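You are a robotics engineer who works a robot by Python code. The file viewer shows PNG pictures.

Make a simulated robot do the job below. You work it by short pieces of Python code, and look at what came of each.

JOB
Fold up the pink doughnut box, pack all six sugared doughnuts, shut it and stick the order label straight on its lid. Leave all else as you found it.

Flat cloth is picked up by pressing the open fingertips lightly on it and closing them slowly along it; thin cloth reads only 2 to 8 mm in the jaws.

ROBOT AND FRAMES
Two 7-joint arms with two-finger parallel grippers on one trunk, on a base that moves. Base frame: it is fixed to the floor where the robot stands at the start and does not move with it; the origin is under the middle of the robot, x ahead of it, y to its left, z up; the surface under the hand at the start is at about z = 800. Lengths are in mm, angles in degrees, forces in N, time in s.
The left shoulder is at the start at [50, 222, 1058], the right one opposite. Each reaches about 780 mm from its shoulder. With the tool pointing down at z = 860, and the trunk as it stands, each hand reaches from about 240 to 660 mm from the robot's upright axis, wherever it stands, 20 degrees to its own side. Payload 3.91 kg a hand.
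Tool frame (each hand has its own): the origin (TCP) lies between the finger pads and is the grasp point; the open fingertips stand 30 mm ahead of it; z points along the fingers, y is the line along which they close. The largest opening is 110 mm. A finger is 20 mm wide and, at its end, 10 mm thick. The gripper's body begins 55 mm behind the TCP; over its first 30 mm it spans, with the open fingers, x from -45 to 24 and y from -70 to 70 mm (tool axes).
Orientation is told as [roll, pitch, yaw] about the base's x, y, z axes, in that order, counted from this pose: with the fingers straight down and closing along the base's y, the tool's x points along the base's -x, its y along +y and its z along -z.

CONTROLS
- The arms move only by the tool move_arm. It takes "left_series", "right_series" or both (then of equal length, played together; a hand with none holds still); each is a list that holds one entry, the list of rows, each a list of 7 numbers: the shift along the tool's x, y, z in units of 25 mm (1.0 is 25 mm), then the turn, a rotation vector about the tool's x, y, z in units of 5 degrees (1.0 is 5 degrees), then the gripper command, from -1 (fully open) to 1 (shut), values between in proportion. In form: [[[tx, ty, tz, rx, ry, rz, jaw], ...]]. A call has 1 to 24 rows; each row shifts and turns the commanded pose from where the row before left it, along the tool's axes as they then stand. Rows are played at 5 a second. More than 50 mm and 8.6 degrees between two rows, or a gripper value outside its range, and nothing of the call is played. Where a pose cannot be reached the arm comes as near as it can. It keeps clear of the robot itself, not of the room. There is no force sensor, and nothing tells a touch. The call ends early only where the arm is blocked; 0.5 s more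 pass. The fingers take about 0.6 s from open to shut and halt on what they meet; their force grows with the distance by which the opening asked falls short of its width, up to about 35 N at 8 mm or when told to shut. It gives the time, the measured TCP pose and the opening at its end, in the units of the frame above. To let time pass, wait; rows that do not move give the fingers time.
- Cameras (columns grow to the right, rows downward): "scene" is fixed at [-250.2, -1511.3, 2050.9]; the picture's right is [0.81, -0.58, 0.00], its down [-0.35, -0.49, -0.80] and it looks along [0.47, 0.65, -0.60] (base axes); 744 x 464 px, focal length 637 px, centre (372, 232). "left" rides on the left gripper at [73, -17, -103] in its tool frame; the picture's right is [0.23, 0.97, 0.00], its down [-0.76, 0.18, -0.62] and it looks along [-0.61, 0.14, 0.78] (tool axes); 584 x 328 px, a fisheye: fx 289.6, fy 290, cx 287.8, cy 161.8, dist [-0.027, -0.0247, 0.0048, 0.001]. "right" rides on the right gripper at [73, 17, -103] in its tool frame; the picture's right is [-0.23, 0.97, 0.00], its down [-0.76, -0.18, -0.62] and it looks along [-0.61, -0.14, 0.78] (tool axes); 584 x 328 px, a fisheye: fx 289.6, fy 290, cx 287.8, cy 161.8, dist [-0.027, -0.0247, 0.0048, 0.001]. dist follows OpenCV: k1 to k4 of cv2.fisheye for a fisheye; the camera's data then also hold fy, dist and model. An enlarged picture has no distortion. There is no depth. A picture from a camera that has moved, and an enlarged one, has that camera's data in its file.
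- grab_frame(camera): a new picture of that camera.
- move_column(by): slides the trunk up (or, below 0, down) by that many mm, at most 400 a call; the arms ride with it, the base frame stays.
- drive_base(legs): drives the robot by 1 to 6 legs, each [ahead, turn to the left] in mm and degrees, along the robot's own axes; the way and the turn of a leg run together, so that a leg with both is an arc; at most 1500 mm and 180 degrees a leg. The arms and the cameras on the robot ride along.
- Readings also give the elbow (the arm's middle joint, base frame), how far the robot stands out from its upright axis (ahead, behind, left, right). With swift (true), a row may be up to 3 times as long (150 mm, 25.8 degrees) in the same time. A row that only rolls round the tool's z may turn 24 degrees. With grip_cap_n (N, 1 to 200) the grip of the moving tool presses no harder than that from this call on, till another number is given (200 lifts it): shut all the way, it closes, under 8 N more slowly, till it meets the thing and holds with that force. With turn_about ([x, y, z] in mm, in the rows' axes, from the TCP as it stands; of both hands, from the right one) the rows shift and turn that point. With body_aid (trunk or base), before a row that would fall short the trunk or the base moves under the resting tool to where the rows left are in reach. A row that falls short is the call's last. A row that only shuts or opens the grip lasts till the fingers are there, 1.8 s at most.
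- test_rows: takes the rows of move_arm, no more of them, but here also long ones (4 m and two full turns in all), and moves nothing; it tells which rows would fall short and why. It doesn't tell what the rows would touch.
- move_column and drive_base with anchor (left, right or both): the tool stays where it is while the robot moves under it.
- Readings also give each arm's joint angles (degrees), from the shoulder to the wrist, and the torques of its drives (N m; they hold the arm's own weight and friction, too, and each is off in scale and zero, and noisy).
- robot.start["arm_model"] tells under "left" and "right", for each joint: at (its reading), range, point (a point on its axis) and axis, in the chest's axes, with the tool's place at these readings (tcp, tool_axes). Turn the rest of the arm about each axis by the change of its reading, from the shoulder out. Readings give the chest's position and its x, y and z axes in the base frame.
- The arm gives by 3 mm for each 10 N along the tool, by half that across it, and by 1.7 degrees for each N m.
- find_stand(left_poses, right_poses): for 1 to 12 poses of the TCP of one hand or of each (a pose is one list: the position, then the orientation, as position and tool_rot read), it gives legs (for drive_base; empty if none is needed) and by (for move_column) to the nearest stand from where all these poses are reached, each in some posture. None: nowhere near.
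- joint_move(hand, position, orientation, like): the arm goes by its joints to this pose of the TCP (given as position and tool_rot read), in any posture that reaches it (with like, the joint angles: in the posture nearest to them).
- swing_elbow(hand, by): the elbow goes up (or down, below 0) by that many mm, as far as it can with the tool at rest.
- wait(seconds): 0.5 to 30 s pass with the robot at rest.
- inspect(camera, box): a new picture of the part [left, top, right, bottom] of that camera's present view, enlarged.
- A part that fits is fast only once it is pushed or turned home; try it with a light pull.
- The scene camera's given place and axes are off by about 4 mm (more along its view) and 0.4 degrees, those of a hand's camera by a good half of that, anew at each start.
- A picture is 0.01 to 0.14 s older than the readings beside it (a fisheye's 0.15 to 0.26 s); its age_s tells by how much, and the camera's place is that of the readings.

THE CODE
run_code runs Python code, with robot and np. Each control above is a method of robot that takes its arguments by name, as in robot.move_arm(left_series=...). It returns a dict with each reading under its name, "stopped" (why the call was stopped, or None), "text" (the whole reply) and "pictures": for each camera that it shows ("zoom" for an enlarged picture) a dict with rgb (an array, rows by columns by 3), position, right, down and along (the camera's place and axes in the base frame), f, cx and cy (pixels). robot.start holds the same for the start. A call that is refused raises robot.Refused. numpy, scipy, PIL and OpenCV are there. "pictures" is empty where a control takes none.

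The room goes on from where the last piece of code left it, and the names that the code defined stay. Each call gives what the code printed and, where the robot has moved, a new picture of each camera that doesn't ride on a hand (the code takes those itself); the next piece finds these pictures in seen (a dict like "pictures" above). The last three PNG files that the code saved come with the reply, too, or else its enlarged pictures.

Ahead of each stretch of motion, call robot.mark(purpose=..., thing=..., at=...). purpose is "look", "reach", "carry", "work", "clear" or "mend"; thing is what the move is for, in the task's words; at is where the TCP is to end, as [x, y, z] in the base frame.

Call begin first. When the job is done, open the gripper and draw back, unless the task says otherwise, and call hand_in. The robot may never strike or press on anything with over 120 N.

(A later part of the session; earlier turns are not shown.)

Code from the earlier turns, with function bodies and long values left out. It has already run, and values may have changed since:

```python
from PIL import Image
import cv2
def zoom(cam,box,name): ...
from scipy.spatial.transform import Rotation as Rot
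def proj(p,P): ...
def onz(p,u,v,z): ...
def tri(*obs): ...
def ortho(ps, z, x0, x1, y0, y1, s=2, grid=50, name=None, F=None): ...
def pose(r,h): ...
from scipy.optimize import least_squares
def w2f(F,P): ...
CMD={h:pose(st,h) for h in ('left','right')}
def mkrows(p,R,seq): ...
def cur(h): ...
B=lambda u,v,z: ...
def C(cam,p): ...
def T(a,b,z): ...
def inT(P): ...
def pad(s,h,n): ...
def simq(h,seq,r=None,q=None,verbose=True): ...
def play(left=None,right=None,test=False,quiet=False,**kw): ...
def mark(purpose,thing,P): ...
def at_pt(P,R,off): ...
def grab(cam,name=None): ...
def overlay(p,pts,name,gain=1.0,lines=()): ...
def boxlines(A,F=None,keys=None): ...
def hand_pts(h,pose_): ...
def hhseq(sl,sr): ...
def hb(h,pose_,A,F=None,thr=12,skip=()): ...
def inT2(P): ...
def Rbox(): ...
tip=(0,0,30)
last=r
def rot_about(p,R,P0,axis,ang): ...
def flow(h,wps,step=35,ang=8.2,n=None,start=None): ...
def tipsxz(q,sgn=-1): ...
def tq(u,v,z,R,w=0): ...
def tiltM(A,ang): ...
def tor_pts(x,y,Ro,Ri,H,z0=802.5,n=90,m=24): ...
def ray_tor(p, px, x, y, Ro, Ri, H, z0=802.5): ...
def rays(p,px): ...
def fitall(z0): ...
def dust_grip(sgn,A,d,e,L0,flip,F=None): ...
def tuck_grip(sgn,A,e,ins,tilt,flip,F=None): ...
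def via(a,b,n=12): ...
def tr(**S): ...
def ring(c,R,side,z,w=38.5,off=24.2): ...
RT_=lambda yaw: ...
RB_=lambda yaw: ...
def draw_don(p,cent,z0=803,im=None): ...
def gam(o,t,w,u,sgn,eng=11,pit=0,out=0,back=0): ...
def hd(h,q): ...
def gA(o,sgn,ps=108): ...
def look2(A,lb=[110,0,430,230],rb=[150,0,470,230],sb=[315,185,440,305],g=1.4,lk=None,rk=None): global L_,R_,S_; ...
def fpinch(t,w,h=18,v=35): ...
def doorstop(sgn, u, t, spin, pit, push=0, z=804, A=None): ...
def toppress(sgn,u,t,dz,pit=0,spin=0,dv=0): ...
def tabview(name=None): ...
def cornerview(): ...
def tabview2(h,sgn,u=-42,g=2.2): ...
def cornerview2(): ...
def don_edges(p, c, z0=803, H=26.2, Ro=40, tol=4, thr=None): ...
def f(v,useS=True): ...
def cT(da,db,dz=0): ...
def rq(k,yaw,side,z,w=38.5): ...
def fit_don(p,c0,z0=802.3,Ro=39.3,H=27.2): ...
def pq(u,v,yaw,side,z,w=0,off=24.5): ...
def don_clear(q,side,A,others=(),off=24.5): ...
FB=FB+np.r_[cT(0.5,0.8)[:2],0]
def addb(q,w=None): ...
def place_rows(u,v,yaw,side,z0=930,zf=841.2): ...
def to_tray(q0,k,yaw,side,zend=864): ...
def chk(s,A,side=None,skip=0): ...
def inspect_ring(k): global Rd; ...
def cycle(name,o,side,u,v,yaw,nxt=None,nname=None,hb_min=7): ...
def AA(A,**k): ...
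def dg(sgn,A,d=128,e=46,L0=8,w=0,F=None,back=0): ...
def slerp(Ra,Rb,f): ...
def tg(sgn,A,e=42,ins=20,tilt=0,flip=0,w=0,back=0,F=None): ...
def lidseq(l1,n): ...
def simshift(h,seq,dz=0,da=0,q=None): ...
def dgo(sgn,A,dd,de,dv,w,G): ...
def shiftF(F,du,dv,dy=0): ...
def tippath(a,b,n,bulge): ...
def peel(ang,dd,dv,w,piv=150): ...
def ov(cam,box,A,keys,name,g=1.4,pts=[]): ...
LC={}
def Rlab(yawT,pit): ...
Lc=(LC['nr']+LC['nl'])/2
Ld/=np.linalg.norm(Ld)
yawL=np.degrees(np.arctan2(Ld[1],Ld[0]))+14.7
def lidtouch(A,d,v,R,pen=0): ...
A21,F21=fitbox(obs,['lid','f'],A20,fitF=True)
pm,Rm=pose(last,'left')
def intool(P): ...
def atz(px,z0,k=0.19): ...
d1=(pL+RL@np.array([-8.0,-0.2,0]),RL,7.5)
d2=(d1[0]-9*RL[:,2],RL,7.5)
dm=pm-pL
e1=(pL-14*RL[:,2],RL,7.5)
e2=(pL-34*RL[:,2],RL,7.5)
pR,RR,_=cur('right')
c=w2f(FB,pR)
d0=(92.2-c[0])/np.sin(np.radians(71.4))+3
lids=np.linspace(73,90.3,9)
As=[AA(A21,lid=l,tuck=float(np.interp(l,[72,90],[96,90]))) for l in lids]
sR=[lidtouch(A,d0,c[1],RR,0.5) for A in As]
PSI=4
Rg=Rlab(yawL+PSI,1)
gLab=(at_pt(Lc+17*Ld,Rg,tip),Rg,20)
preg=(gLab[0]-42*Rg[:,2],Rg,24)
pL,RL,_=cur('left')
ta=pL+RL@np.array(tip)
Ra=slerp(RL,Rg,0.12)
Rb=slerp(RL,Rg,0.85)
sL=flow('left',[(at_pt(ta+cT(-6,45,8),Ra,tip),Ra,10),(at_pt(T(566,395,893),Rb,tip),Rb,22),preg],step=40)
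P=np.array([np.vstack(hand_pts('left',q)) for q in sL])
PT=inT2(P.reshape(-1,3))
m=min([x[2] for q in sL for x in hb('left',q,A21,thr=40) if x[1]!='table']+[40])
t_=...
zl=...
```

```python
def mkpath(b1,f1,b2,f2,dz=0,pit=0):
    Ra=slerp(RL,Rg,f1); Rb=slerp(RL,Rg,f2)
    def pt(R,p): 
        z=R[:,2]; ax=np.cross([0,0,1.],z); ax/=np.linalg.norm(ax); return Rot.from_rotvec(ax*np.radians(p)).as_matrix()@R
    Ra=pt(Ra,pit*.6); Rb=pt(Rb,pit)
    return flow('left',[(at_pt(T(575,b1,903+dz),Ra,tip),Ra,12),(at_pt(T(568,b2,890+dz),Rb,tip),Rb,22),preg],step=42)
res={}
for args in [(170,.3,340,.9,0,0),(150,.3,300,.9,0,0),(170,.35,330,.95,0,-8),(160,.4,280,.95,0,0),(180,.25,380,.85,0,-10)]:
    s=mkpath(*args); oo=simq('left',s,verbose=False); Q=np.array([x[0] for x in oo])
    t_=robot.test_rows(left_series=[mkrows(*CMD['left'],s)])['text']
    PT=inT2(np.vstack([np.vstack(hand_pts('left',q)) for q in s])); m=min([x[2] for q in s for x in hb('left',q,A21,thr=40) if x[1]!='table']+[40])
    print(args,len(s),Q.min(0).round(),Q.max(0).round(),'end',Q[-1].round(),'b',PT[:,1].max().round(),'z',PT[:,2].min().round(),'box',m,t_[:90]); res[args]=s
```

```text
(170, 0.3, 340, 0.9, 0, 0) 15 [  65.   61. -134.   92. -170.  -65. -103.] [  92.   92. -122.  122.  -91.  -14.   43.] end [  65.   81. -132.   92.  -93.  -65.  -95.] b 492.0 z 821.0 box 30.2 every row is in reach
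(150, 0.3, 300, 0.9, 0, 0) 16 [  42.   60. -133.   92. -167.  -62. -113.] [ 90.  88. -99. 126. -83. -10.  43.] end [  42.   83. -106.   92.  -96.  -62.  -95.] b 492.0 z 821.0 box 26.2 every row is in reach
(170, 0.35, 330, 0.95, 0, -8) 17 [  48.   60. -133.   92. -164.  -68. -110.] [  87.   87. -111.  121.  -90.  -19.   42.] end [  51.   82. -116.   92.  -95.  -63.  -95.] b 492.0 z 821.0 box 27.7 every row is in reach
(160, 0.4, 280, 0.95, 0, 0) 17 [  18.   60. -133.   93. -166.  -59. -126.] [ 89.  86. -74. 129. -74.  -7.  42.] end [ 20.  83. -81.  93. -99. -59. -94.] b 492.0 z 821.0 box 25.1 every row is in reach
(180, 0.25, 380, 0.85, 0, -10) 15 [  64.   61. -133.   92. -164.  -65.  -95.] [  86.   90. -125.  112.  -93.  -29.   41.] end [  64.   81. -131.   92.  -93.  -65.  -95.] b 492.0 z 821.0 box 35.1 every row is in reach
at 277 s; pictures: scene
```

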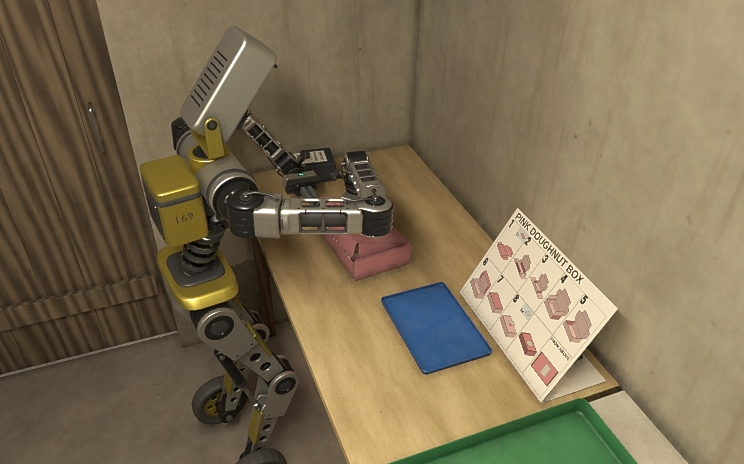

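```python
sL=res[(180,.25,380,.85,0,-10)]
PT=inT2(np.vstack([np.vstack(hand_pts('left',q)) for q in sL])); am=PT[PT[:,1]>360][:,0].max(); print(am,hhseq(sL,sR))
t_=robot.test_rows(left_series=[mkrows(*CMD['left'],sL)],right_series=[mkrows(*CMD['right'],pad(sR,'right',len(sL)))])['text']; print(t_)
if 'short' not in t_ and am<592:
    mark('work','lid of the box',sR[-1][0]); play(left=sL,right=sR); A22=As[-1]
    S_=ov('scene',[315,205,425,295],A22,['lid','f','orr','ol'],'zs.png',1.3)
    R_=ov('right',[100,0,480,300],A22,['f','lid','orr'],'zr.png',1.2)
    zl=zoom('left',[170,30,400,260],'zl.png'); L_=C('left',zl)
    Image.fromarray(np.hstack([cv2.convertScaleAbs(zl['rgb'],alpha=1.5),overlay(L_,[],None,gain=1.5,lines=[[LC[k] for k in ('nr','nl','fl','fr','nr')]])])).save('zl.png')
```

```text
581.5962145502643 (184.7, 'L tip+', 'R cam', 0)
every row is in reach
t 280.6 stopped None base [ 207.2 -123.1   -5.3 1180.5]
  left T [549.5 441.7 876.9] rot [-89.   -0.3  73. ] w 24.5 | err T [-1.3 -0.2  2.2] [ 0.3 -0.1 -0. ] | q [  61.   82. -126.   94.  -93.  -64.  -96.] elbow [ 240.  459. 1142.]
  right T [645.2 -92.2 907.3] rot [  0.   -0.1 -63.1] w 0.1 | err T [-0.9 -0.3  1.7] [-0.1 -0.   0.3] | q [ 83.  32. -97. 106. -99.  81. -47.] elbow [ 597. -373. 1146.]
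at 281 s; pictures: scene, zs.png, zr.png, zl.png
```

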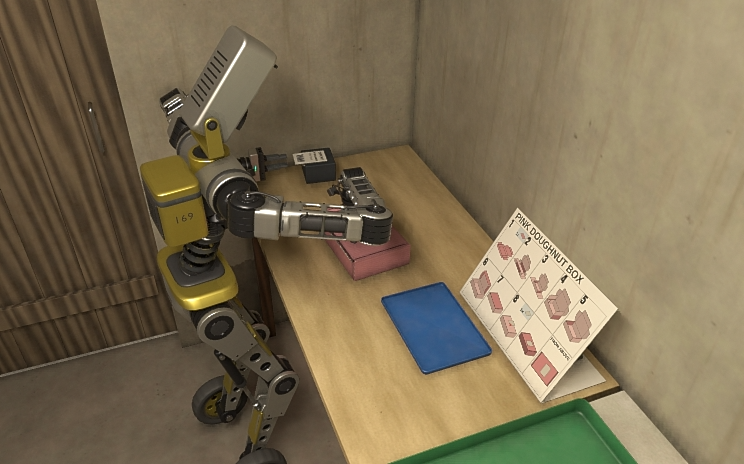

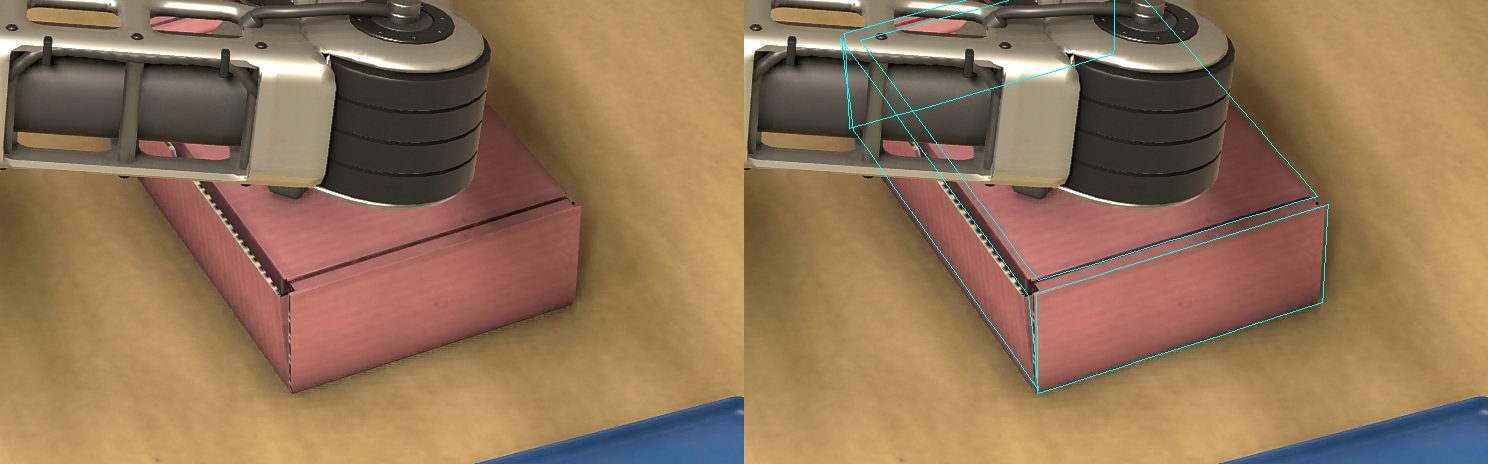

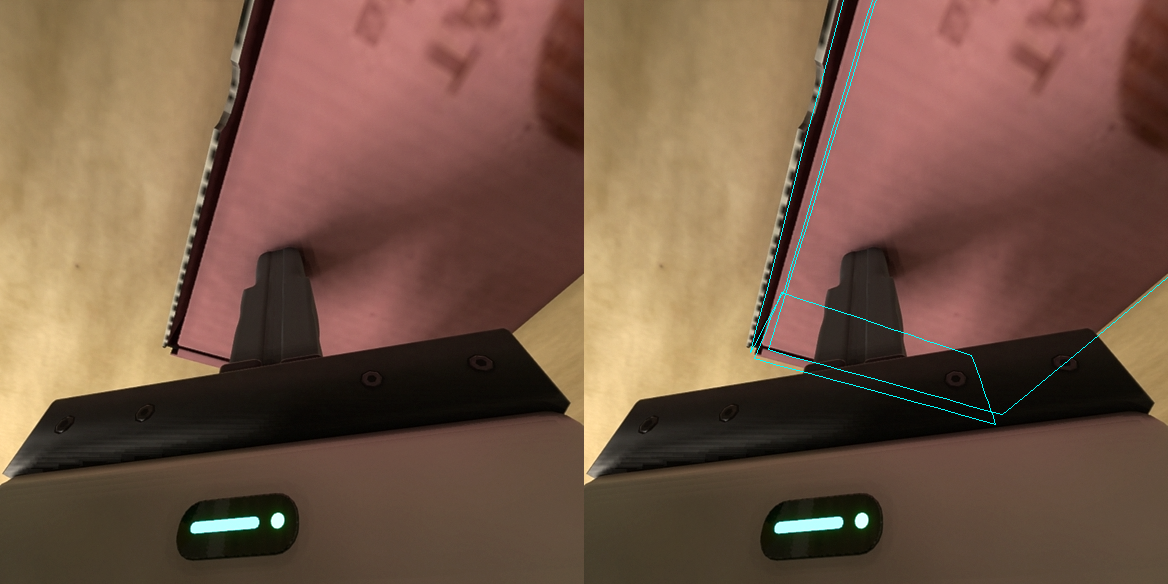

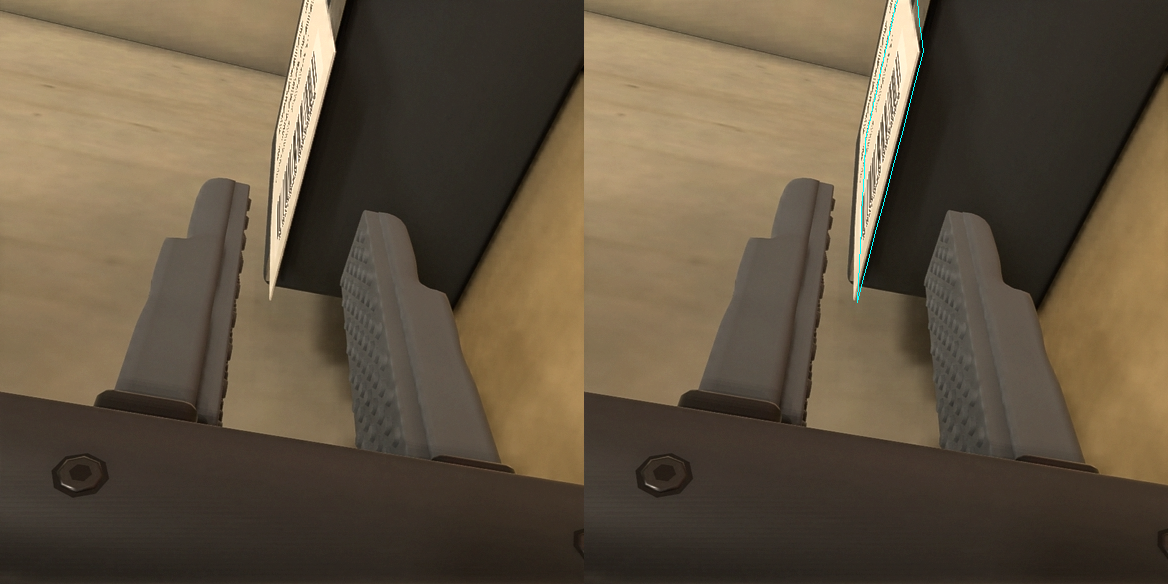

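```python
pR,RR,_=cur('right')
sR=[(pR+[0,0,-2.5],RR,0),(pR+[0,0,-5],RR,0),(pR+[0,0,-5],RR,0)]
gLab=(at_pt(Lc+17*Ld+cT(1,0,-0.6),Rg,tip),Rg,14)
sL=[(gLab[0]-22*Rg[:,2],Rg,20),(gLab[0]-6*Rg[:,2],Rg,16),gLab]
mark('work','lid of the box',sR[-1][0]); play(left=sL,right=sR)
S_=ov('scene',[335,225,420,290],A22,['lid','f','orr'],'zs.png',1.3)
zl=zoom('left',[170,30,400,260],'zl.png'); L_=C('left',zl)
Image.fromarray(np.hstack([cv2.convertScaleAbs(zl['rgb'],alpha=1.5),overlay(L_,[],None,gain=1.5,lines=[[LC[k] for k in ('nr','nl','fl','fr','nr')]])])).save('zl.png')
z=zoom('scene',[275,140,345,188],'zs2.png')
```

```text
t 281.9 stopped None base [ 207.1 -123.2   -5.3 1180.5]
  left T [593.7 439.1 874.9] rot [-89.   -0.3  73.2] w 13.9 | err T [-0.1 -1.   1.6] [ 0.3 -0.1  0.2] | q [  62.   77. -124.   89.  -90.  -60.  -96.] elbow [ 264.  455. 1130.]
  right T [645.5 -93.3 902.5] rot [ -0.1  -0.4 -63.2] w 0.1 | err T [-0.6 -1.4  1.9] [-0.4 -0.1  0.2] | q [  82.   32.  -98.  105. -100.   81.  -47.] elbow [ 599. -375. 1141.]
at 282 s; pictures: scene, zs.png, zl.png, zs2.png
```

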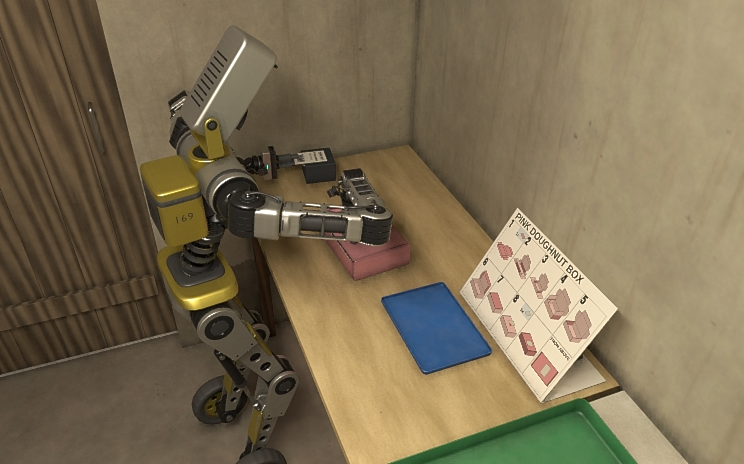

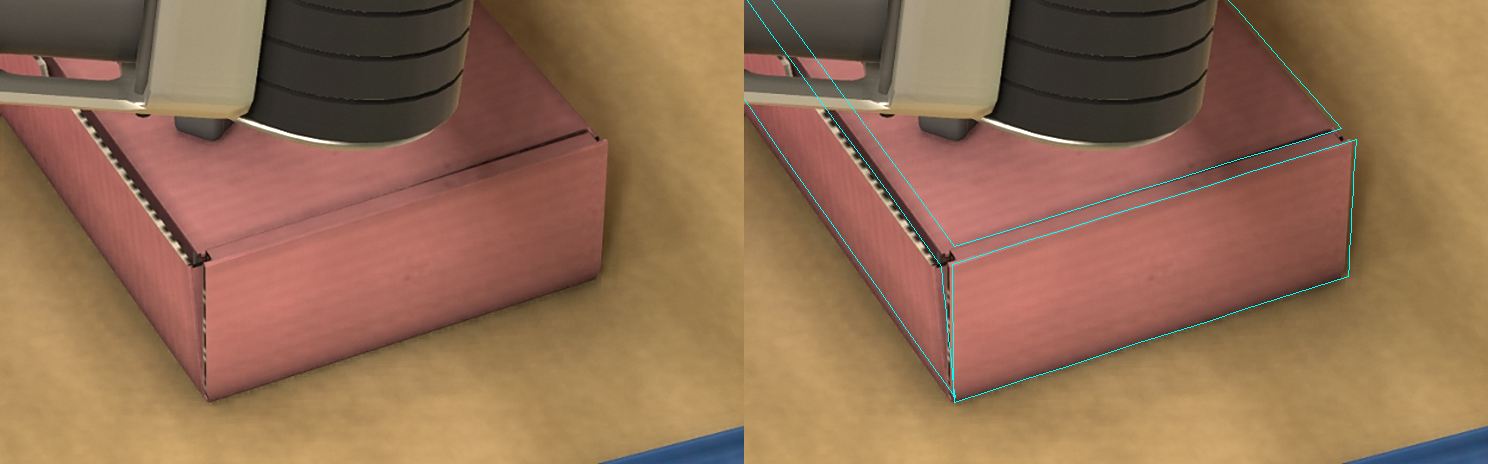

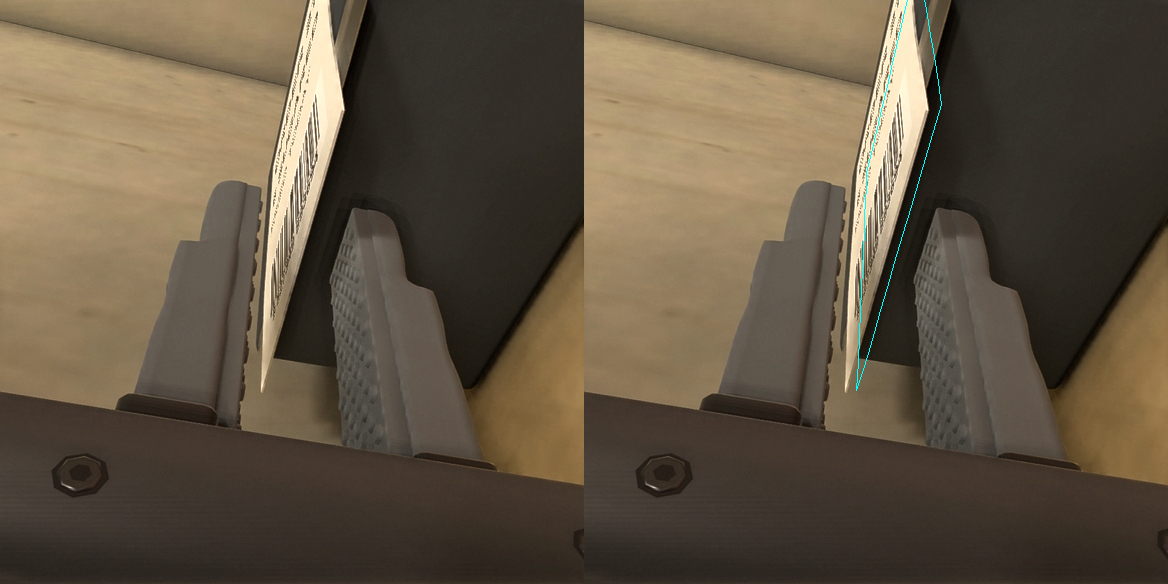

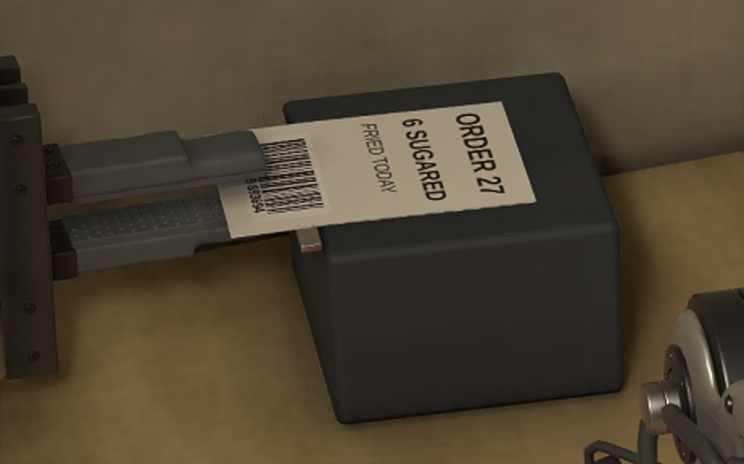

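```python
mark('reach','order label',gLab[0]); play(left=[(gLab[0],Rg,0)],quiet=True); print('width',last['left_width'])
Lf=(LC['fr']+LC['fl'])/2; axl=np.cross([0,0,1.],Ld)
pk=[rot_about(gLab[0],Rg,Lf,axl,a) for a in (4,9,15)]; print([inT(p+R@np.array(tip)).round(1) for p,R in pk])
sL=[(p,R,0) for p,R in pk]; sL+=[(sL[-1][0]+[0,0,dz]-Ld*dx,sL[-1][1],0) for dz,dx in ((10,3),(24,8),(38,14))]
pR,RR,_=cur('right'); waitR=(B(20,-19,1000),RB_(-88),0)
sR=[(pR+[0,0,12],RR,0)]; sR+=flow('right',[waitR],start=sR[0],n=5)
t_=robot.test_rows(left_series=[mkrows(*CMD['left'],sL)],right_series=[mkrows(*CMD['right'],sR)])['text']; print(t_)
oo=simq('left',sL)
if 'short' not in t_ and sL[0][0][2]>gLab[0][2]:
    mark('carry','order label',sL[-1][0]); play(left=sL,right=sR)
    z=zoom('scene',[270,125,350,188],'zs2.png'); S2=C('scene',z)
    zl=zoom('left',[170,10,400,240],'zl.png'); L_=C('left',zl)
    R_=ov('right',[70,0,510,300],A22,['f','lid','orr','ol'],'zr.png',1.2)
```

```text
width 0.1
[array([624. , 438.9, 879.5]), array([625. , 438.8, 887.9]), array([627. , 438.6, 897.7])]
every row is in reach
 sim left qmin [  65.   81. -123.   93.  -93.  -52. -100.] qmax [  76.   97. -115.  108.  -90.  -22.  -96.] elbow b [451. 458.] end elbow [ 176.  451. 1176.] sw 118 err 0.1
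t 284.2 stopped None base [ 207.4 -123.1   -5.3 1179.6]
  left T [583.  440.2 945.7] rot [-74.2  -1.5  72.9] w 0.1 | err T [-1.3 -1.   1.7] [ 0.4 -0.3  0. ] | q [  74.   97. -114.  109.  -92.  -22. -101.] elbow [ 173.  452. 1179.]
  right T [714.9 -53.  999.4] rot [ -0.2   0.  -97.3] w 0.1 | err T [-0.7 -0.9 -0.6] [0.  0.2 0.2] | q [ 91.  22. -89.  86. -89.  91. -25.] elbow [ 614. -322. 1182.]
at 284 s; pictures: scene, zs2.png, zl.png, zr.png
```

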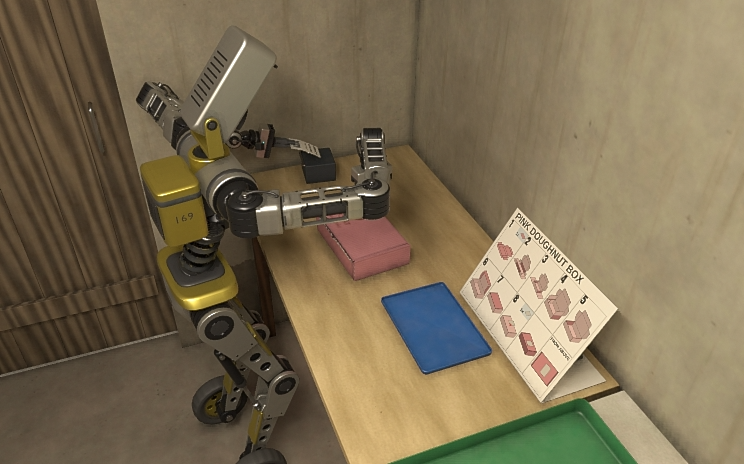

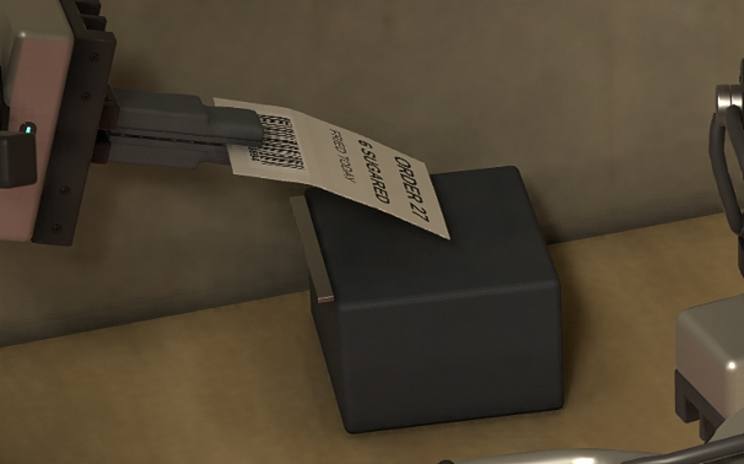

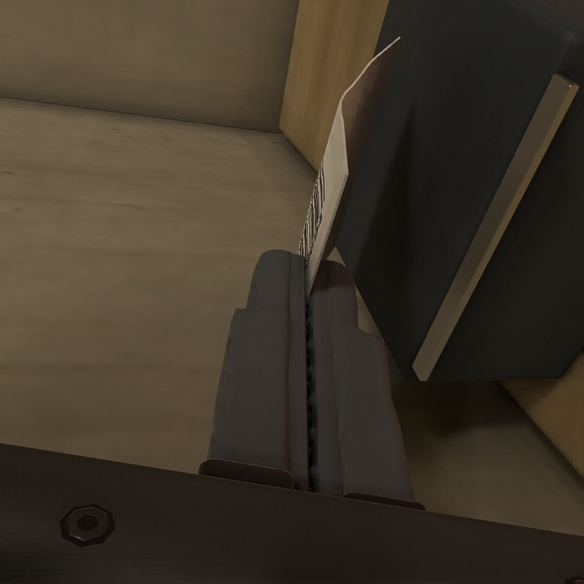

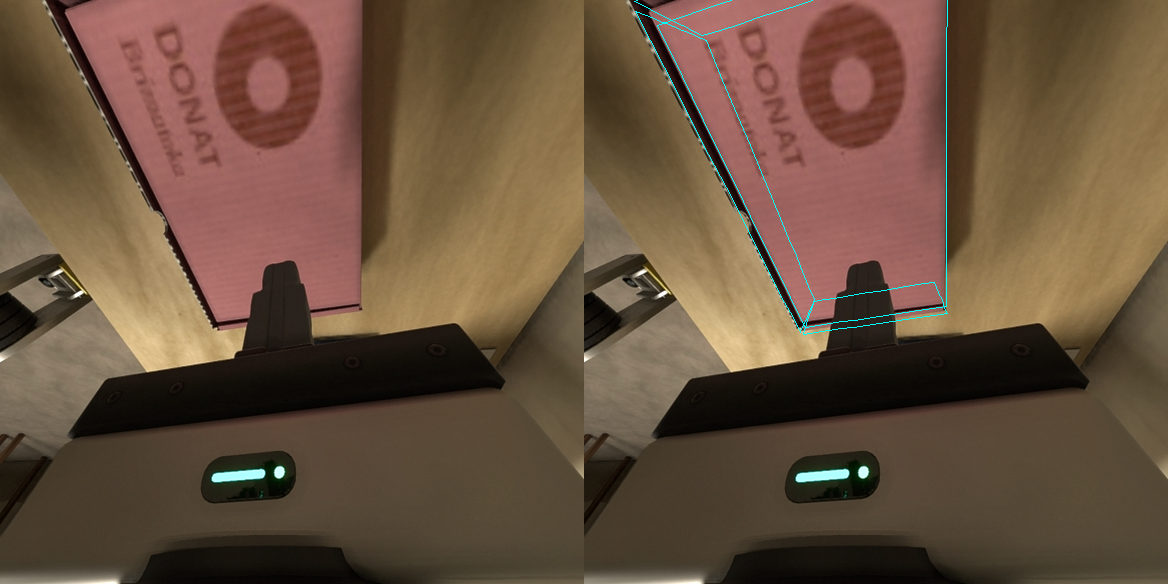

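```python
pm,Rm=pose(last,'left')
for k,(p1,p2) in dict(fr=((399,38),(450,239)),h2=((341,98),(376,206)),h1=((346,172),(309,184))).items():
    X,e=tri((L_,*p1),(S2,*p2)); print(k,inT(X).round(1),np.round(e,1),'tool',(Rm.T@(X-pm)).round(1))
Rf=C('right',grab('right','gr.png'))
zr2=zoom('right',[170,0,400,180],'zr.png'); R2=C('right',zr2)
o_=ortho([Rf,R2],874.5,-120,120,-165,165,s=3,grid=20,name='o.png',F=FB)
S_=ov('scene',[312,205,422,290],A22,['lid','f','orr','ol'],'zs.png',1.3)
```

```text
fr [691.8 390.5 890.4] [1. 1.] tool [ 46.6  21.9 121.3]
h2 [659.8 402.6 913.9] [3.6 3.6] tool [35.2  8.3 83.8]
h1 [630.  414.5 922.8] [1.2 1.2] tool [24.4  8.3 52.3]
at 284 s; pictures: zr.png, o.png, zs.png
```

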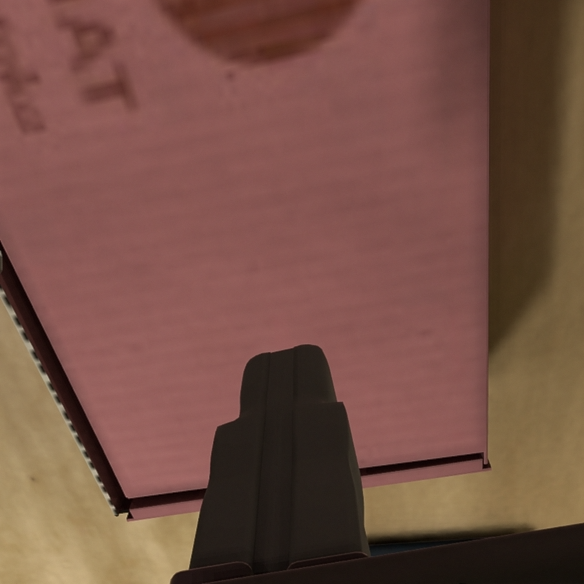

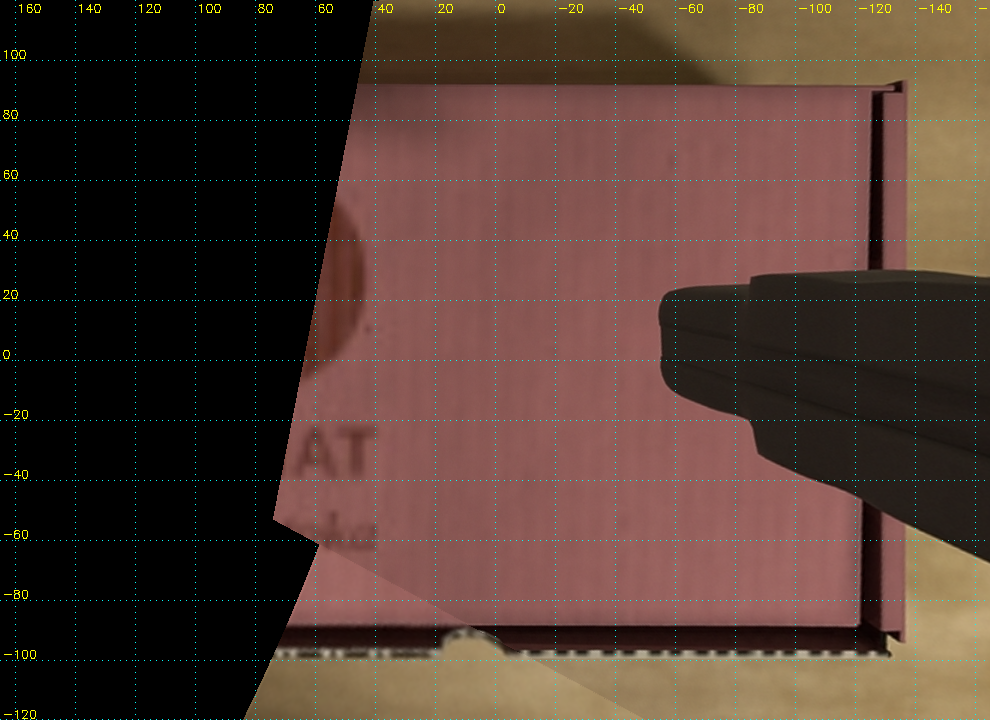

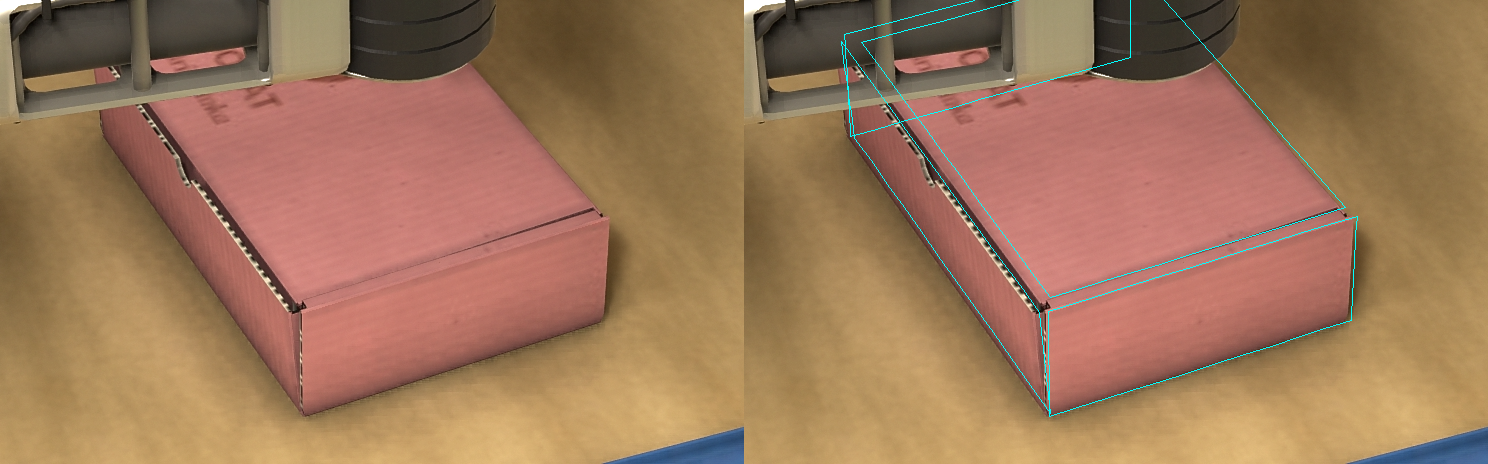

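```python
FB[:]=shiftF(F21,-0.5,2.5)     # between the scene's and the right camera's fits
pL,RL,_=cur('left'); Rzb=Rot.from_euler('z',FB[2]+14.7-yawL,degrees=True).as_matrix()
Rl=Rot.from_rotvec(Rbox()[:,1]*np.radians(-2)).as_matrix()@Rzb@RL     # pitch about 14
print('pitch',np.degrees(np.arcsin(-Rl[2,2])).round(1))
farT=np.array([46.6,21.9,121.3])+Rm.T@axl*38.1; print('far edge centre in tool',farT.round(1))
hov=(at_pt(B(49,-19,886),Rl,farT),Rl,0); print('hover tip',w2f(FB,hov[0]+Rl@np.array(tip)).round(1))
sL=flow('left',[(T(592,330,955),slerp(RL,Rl,.3),0),(T(618,60,952),slerp(RL,Rl,.9),0),(hov[0]+cT(-1,22,4),Rl,0),hov],step=40)
print(len(sL),'far z',[round((q[0]+q[1]@farT)[2]) for q in sL]); oo=simq('left',sL); print(oo[-1][0].round())
m=min([x[2] for q in sL for x in hb('left',q,A22,thr=40)]+[40]); hq=hhseq(sL,[cur('right')]); print(m,hq)
t_=robot.test_rows(left_series=[mkrows(*CMD['left'],sL)])['text']; print(t_)
low=(at_pt(B(-37.6,-19,886.5),Rl,tip),Rl,0); tr(left=sL+[low,(low[0]-30*Rl[:,2],Rl,10)])
if m>15 and hq[0]>20 and 'short' not in t_:
    mark('carry','order label',hov[0]); play(left=sL)
    zr2=zoom('right',[150,0,410,200],'zr.png'); R2=C('right',zr2)
    z=zoom('scene',[315,205,415,290],'zs2.png'); S2=C('scene',z)
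    zl=zoom('left',[170,10,400,240],'zl.png'); L_=C('left',zl)
```

```text
pitch 14.0
far edge centre in tool [  8.6  22.2 124.1]
hover tip [-37.3 -17.  930.3]
13 far z [893, 897, 901, 901, 900, 900, 900, 900, 900, 900, 896, 892, 886]
 sim left qmin [  55.    3. -116.  108.  -71. -109. -174.] qmax [  74.   96. -104.  137.  -22.  -25. -122.] elbow b [198. 458.] end elbow [ 485.  198. 1007.] sw 68 err 0.2
[  55.    3. -104.  108.  -22. -109. -174.]
40 (54.0, 'L tip-', 'R tip-', 12)
every row is in reach
every row is in reach
t 287.2 stopped None base [ 206.7 -122.    -5.3 1178.9]
  left T [631.  -57.5 936.9] rot [-76.   -1.3  84.6] w 0.1 | err T [ 2.1  0.1 -0.7] [ 0.4 -0.   0.2] | q [  57.    2. -105.  108.  -20. -109. -173.] elbow [ 489.  194. 1011.]
  right T [714.9 -52.9 999.2] rot [ -0.2   0.1 -97.1] w 0.1 | err T [-0.6 -0.8 -0.8] [0.1 0.2 0.4] | q [ 92.  22. -90.  86. -88.  91. -25.] elbow [ 613. -321. 1190.]
at 287 s; pictures: scene, zr.png, zs2.png, zl.png
```

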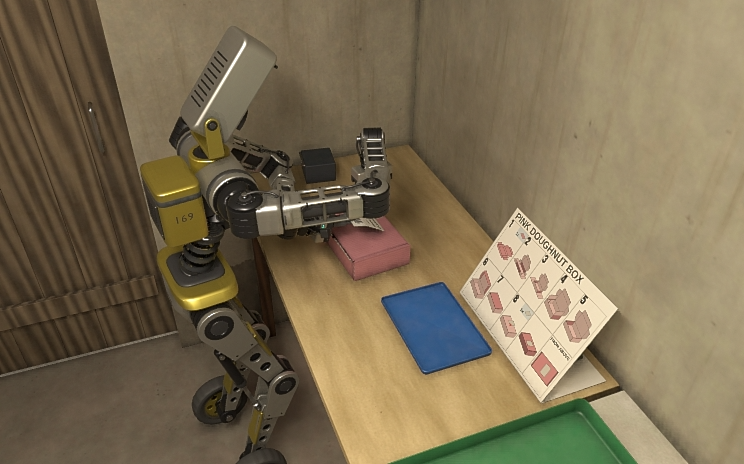

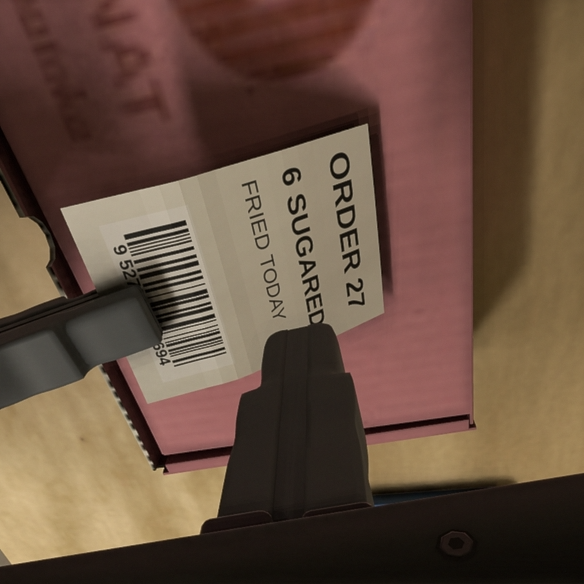

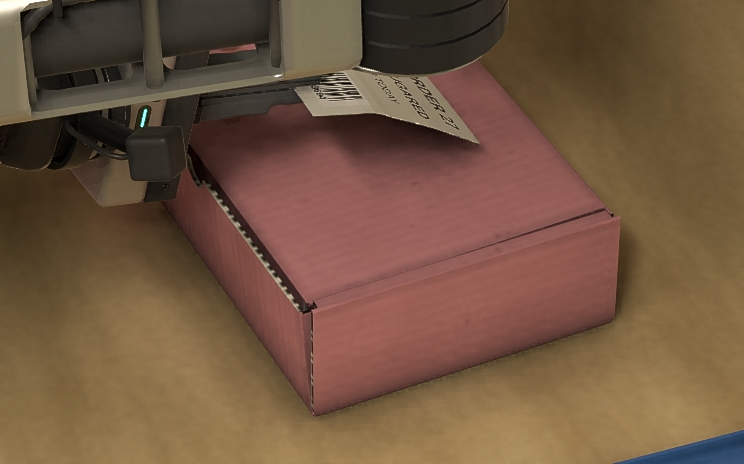

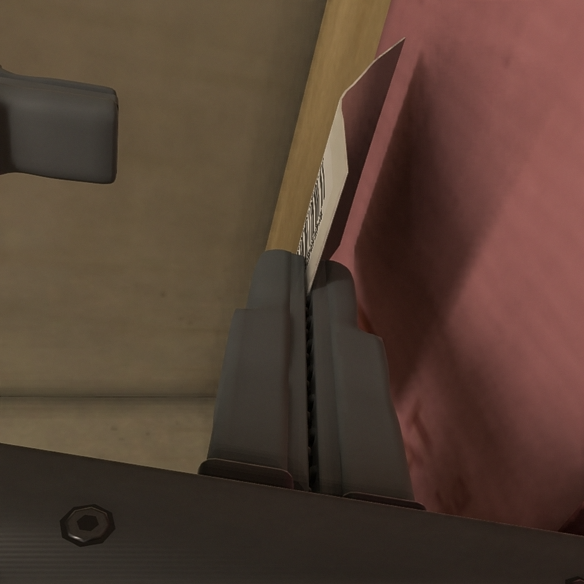

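```python
def labpts(x):
    u,v,z,yaw,roll,p1,p2,p3=x; Rb=Rbox()@Rot.from_euler('xz',[roll,yaw],degrees=True).as_matrix(); P=np.zeros(3); cs=[P]
    for p in (p1,p2,p3): P=P+38.1*np.array([np.cos(np.radians(p)),0,-np.sin(np.radians(p))]); cs.append(P)
    return {(i,s):B(u,v,z)+Rb@(c+[0,s*38.1,0]) for i,c in enumerate(cs) for s in (1,-1)}
ob=[(R2,(0,1),(61,208)),(R2,(0,-1),(147,403.5)),(R2,(3,1),(368,124)),(R2,(3,-1),(384.5,313)),(R2,(1,1),(178,181)),(R2,(1,-1),(239,379))]
def f(x):
    P=labpts(x); return np.r_[np.concatenate([(proj(p,P[k])-px)*(0.4 if k[0]==1 else 1) for p,k,px in ob]),(x[5]-14)*.5,(x[7]-x[6]-9)*.2]
s=least_squares(f,[-55,-19,935,0,0,14,26,35]); print(s.x.round(1),s.fun.round(1)); P=labpts(s.x)
for k in ((3,1),(3,-1),(0,1),(0,-1)): print(k,w2f(FB,P[k]).round(1))
print('far edge on z=885',[w2f(FB,onz(R2,*px,885)).round(1) for px in ((368,124),(384.5,313))])
bk=[w2f(FB,onz(R2,*px,875)) for px in ((473,3),(473,200),(472.5,412))]; print('back edge',np.round(bk,1), 'yaw',np.degrees(np.arctan2(bk[2][0]-bk[0][0],bk[0][1]-bk[2][1])).round(2))
print('right edge of lid',[w2f(FB,onz(R2,*px,z_)).round(1) for px,z_ in (((162,455),872.5),((468,415),875))],'wall outer',[w2f(FB,onz(R2,*px,877)).round(1) for px in ((164,474),(475,427))])
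print('notch',[w2f(FB,onz(R2,*px,874)).round(1) for px in ((20,214),(58,294))])
X,e=tri((L_,405,38),(S2,480,144),(R2,384.5,313)); print('far right corner',w2f(FB,X).round(1),np.round(e,1))
Image.fromarray(overlay(R2,[],None,gain=1.2,lines=[[P[k] for k in ((0,1),(1,1),(2,1),(3,1),(3,-1),(2,-1),(1,-1),(0,-1),(0,1))]]+boxlines(A22,keys=['lid']))).save('zr.png')
```

```text
[-51.1 -14.1 932.4  -1.2  -0.2  13.9  27.4  36.1] [-0.3  0.   0.4 -0.1  0.   0.1 -0.1  0.1  0.2 -0.2 -0.3 -0.1 -0.  -0.1]
(3, 1) [ 51.2  21.6 883.1]
(3, -1) [ 49.6 -54.5 883.4]
(0, 1) [-50.3  24.  932.3]
(0, -1) [-52.  -52.2 932.5]
far edge on z=885 [array([ 51.1,  21.9, 885. ]), array([ 49.5, -53.7, 885. ])]
back edge [[  91.2   49.3  875. ]
 [  91.5  -14.8  875. ]
 [  91.6 -125.6  875. ]] yaw 0.13
right edge of lid [array([ -88.5, -125.8,  872.5]), array([  89.2, -127.3,  875. ])] wall outer [array([ -90.4, -136.7,  877. ]), array([  92.5, -134.8,  877. ])]
notch [array([-98. ,  14.9, 874. ]), array([-99.5, -21.2, 874. ])]
far right corner [ 50.1 -56.5 881.7] [1.6 1.1 1.1]
at 287 s; pictures: zr.png
```

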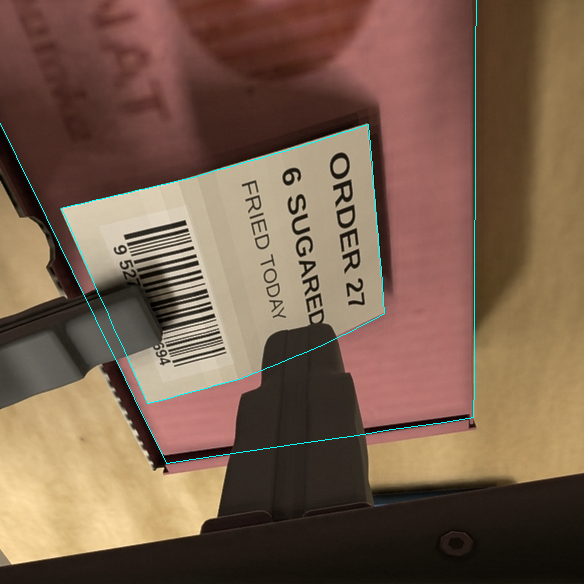

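```python
pL,RL,_=cur('left'); Pn=(P[(0,1)]+P[(0,-1)])/2; Pc=B(0,-15.5,900)
p1,R1=rot_about(pL,RL,Pc,[0,0,1],1.5); Rb=Rbox()
sh=lambda du,dv,dz: p1+Rb@np.array([du,dv,dz])
sL=[(sh(5,2,-2),R1,0),(sh(7.3,2,-8),R1,0),(sh(2,2,-19),R1,0),(sh(-1.5,2,-29),R1,0),(sh(-3,2,-37),R1,0),(sh(-3.3,2,-42.5),R1,0)]
Rr=RB_(-88); over=(B(38,-15,922),Rr,0); sR=flow('right',[over],n=6)
print(hb('left',sL[-1],AA(A22,lid=91.5),thr=12),hhseq(sL,sR))
t_=robot.test_rows(left_series=[mkrows(*CMD['left'],sL)],right_series=[mkrows(*CMD['right'],sR)])['text']; print(t_)
if 'short' not in t_:
    mark('carry','order label',sL[-1][0]); play(left=sL,right=sR)
    zr2=zoom('right',[100,0,440,230],'zr.png'); R2=C('right',zr2)
    z=zoom('scene',[315,205,415,290],'zs2.png'); S2=C('scene',z)
    zl=zoom('left',[170,10,400,240],'zl.png'); L_=C('left',zl)
```

```text
[('fin+', 'f', 9.8), ('tip+', 'lid', 4.8), ('fin+', 'lid', 6.7), ('fin+', 'tuck', 10.1)] (44.8, 'L tip-', 'R tip-', 1)
every row is in reach
t 288.8 stopped None base [ 206.7 -122.1   -5.3 1178.9]
  left T [625.4 -58.2 893.3] rot [-76.1  -1.2  86.1] w 0.1 | err T [-0.3 -0.6 -1.8] [ 0.3 -0.1  0.2] | q [  53.    2. -108.  101.  -23. -108. -168.] elbow [476. 187. 995.]
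  right T [731.5 -44.7 922.2] rot [ -0.3   0.1 -97.1] w 0.1 | err T [-0.9 -0.7  0.2] [0.1 0.3 0.4] | q [ 84.  19. -94.  78. -94.  83. -28.] elbow [ 612. -308. 1149.]
at 289 s; pictures: scene, zr.png, zs2.png, zl.png
```

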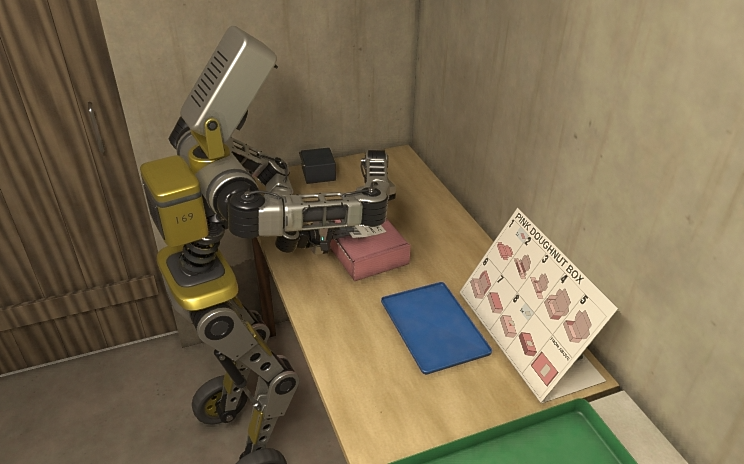

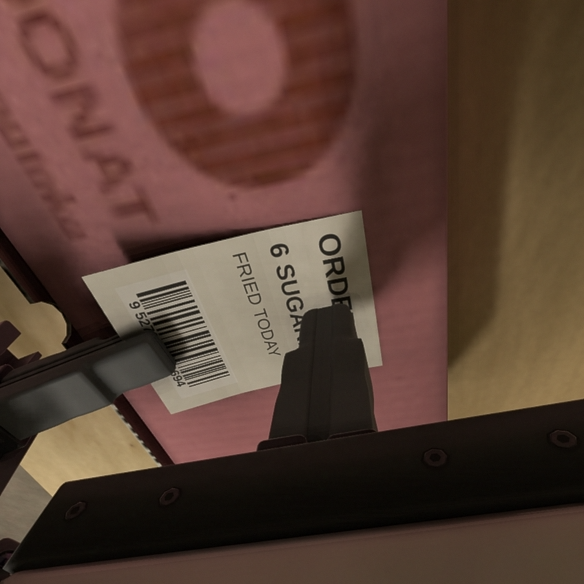

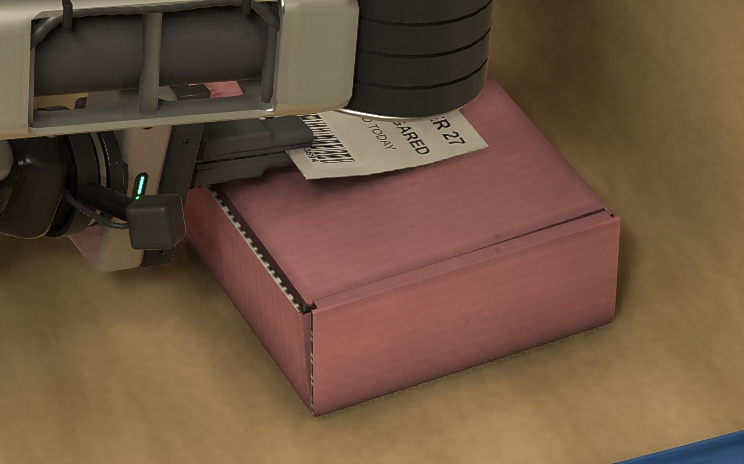

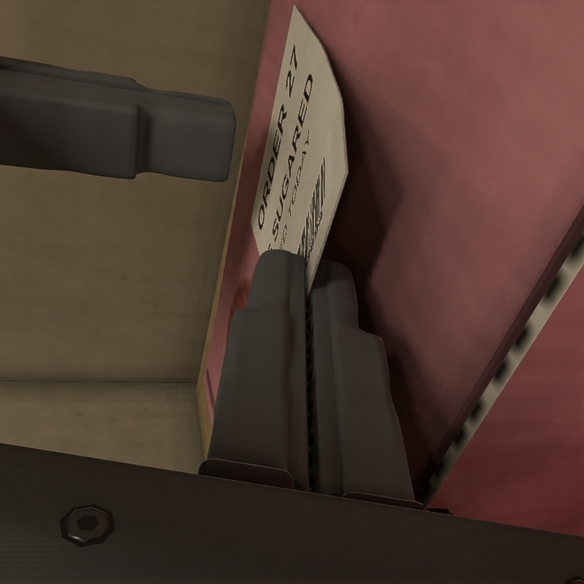

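```python
ob=[(R2,(0,1),(82,276)),(R2,(0,-1),(171,414)),(R2,(3,1),(362,210.5)),(R2,(3,-1),(381.5,365))]
def f(x):
    P=labpts(x); return np.r_[np.concatenate([(proj(p,P[k])-px) for p,k,px in ob]),(x[5]-14)*.3,(x[7]-1)*.3]
s=least_squares(f,[-55,-19,890,0,0,14,10,0]); print(s.x.round(1),s.fun.round(1)); P=labpts(s.x)
for k in ((3,1),(3,-1),(0,1),(0,-1)): print(k,w2f(FB,P[k]).round(1))
fe=[w2f(FB,onz(R2,*px,875.2)) for px in ((362,210.5),(381.5,365))]; print('far edge',np.round(fe,1),np.degrees(np.arctan2(fe[1][0]-fe[0][0],fe[0][1]-fe[1][1])).round(2))
bk=[w2f(FB,onz(R2,*px,875)) for px in ((447,3),(447.5,200),(448,418))]; print('back edge',np.round(bk,1), 'yaw',np.degrees(np.arctan2(bk[2][0]-bk[0][0],bk[0][1]-bk[2][1])).round(2))
o_=ortho([R2],875,-110,110,-130,110,s=3,grid=20,name='o.png',F=FB)
```

```text
[-55.2 -15.  887.5  -0.5   0.1  14.2   9.6   0.7] [ 0.1  0.1 -0.3 -0.1 -0.   0.   0.2 -0.1  0.1 -0.1]
(3, 1) [ 57.8  22.2 871.5]
(3, -1) [ 57.1 -54.  871.4]
(0, 1) [-54.8  23.1 887.6]
(0, -1) [-55.5 -53.1 887.5]
far edge [[ 57.7  23.1 875.2]
 [ 56.9 -51.3 875.2]] -0.6
back edge [[ 89.9  73.4 875. ]
 [ 90.1  20.6 875. ]
 [ 90.4 -96.  875. ]] yaw 0.17
at 289 s; pictures: o.png
```

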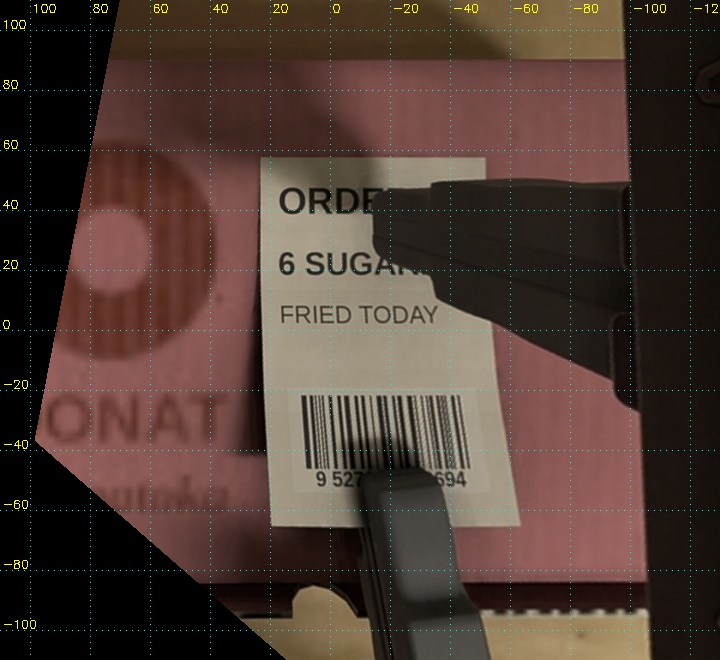

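```python
sR=[(B(38,-15,910),Rr,0),(B(38,-15,904),Rr,0),(B(38,-15,901),Rr,0),(B(38,-15,901),Rr,0)]
tq0=np.array(last['right_joint torques'])
mark('work','order label',sR[-1][0]); play(right=sR); print((np.array(last['right_joint torques'])-tq0).round(1))
zl=zoom('left',[170,10,400,240],'zl.png'); L_=C('left',zl)
z=zoom('scene',[315,205,415,290],'zs2.png'); S2=C('scene',z)
```

```text
t 289.7 stopped None base [ 206.3 -122.5   -5.3 1179.7]
  left T [625.3 -58.6 893.6] rot [-76.2  -1.3  86.1] w 0.1 | err T [-0.4 -1.  -1.5] [ 0.4 -0.2  0.2] | q [  53.    2. -108.  101.  -23. -108. -168.] elbow [476. 187. 995.]
  right T [732.4 -45.1 905. ] rot [ -0.2   0.  -97.1] w 0.1 | err T [ 0.  -1.1  4. ] [0.  0.2 0.4] | q [ 82.  18. -95.  77. -95.  82. -29.] elbow [ 613. -300. 1140.]
[-3.1 -0.9 -1.3 -0.2 -0.3 -0.4  0. ]
at 290 s; pictures: scene, zl.png, zs2.png
```

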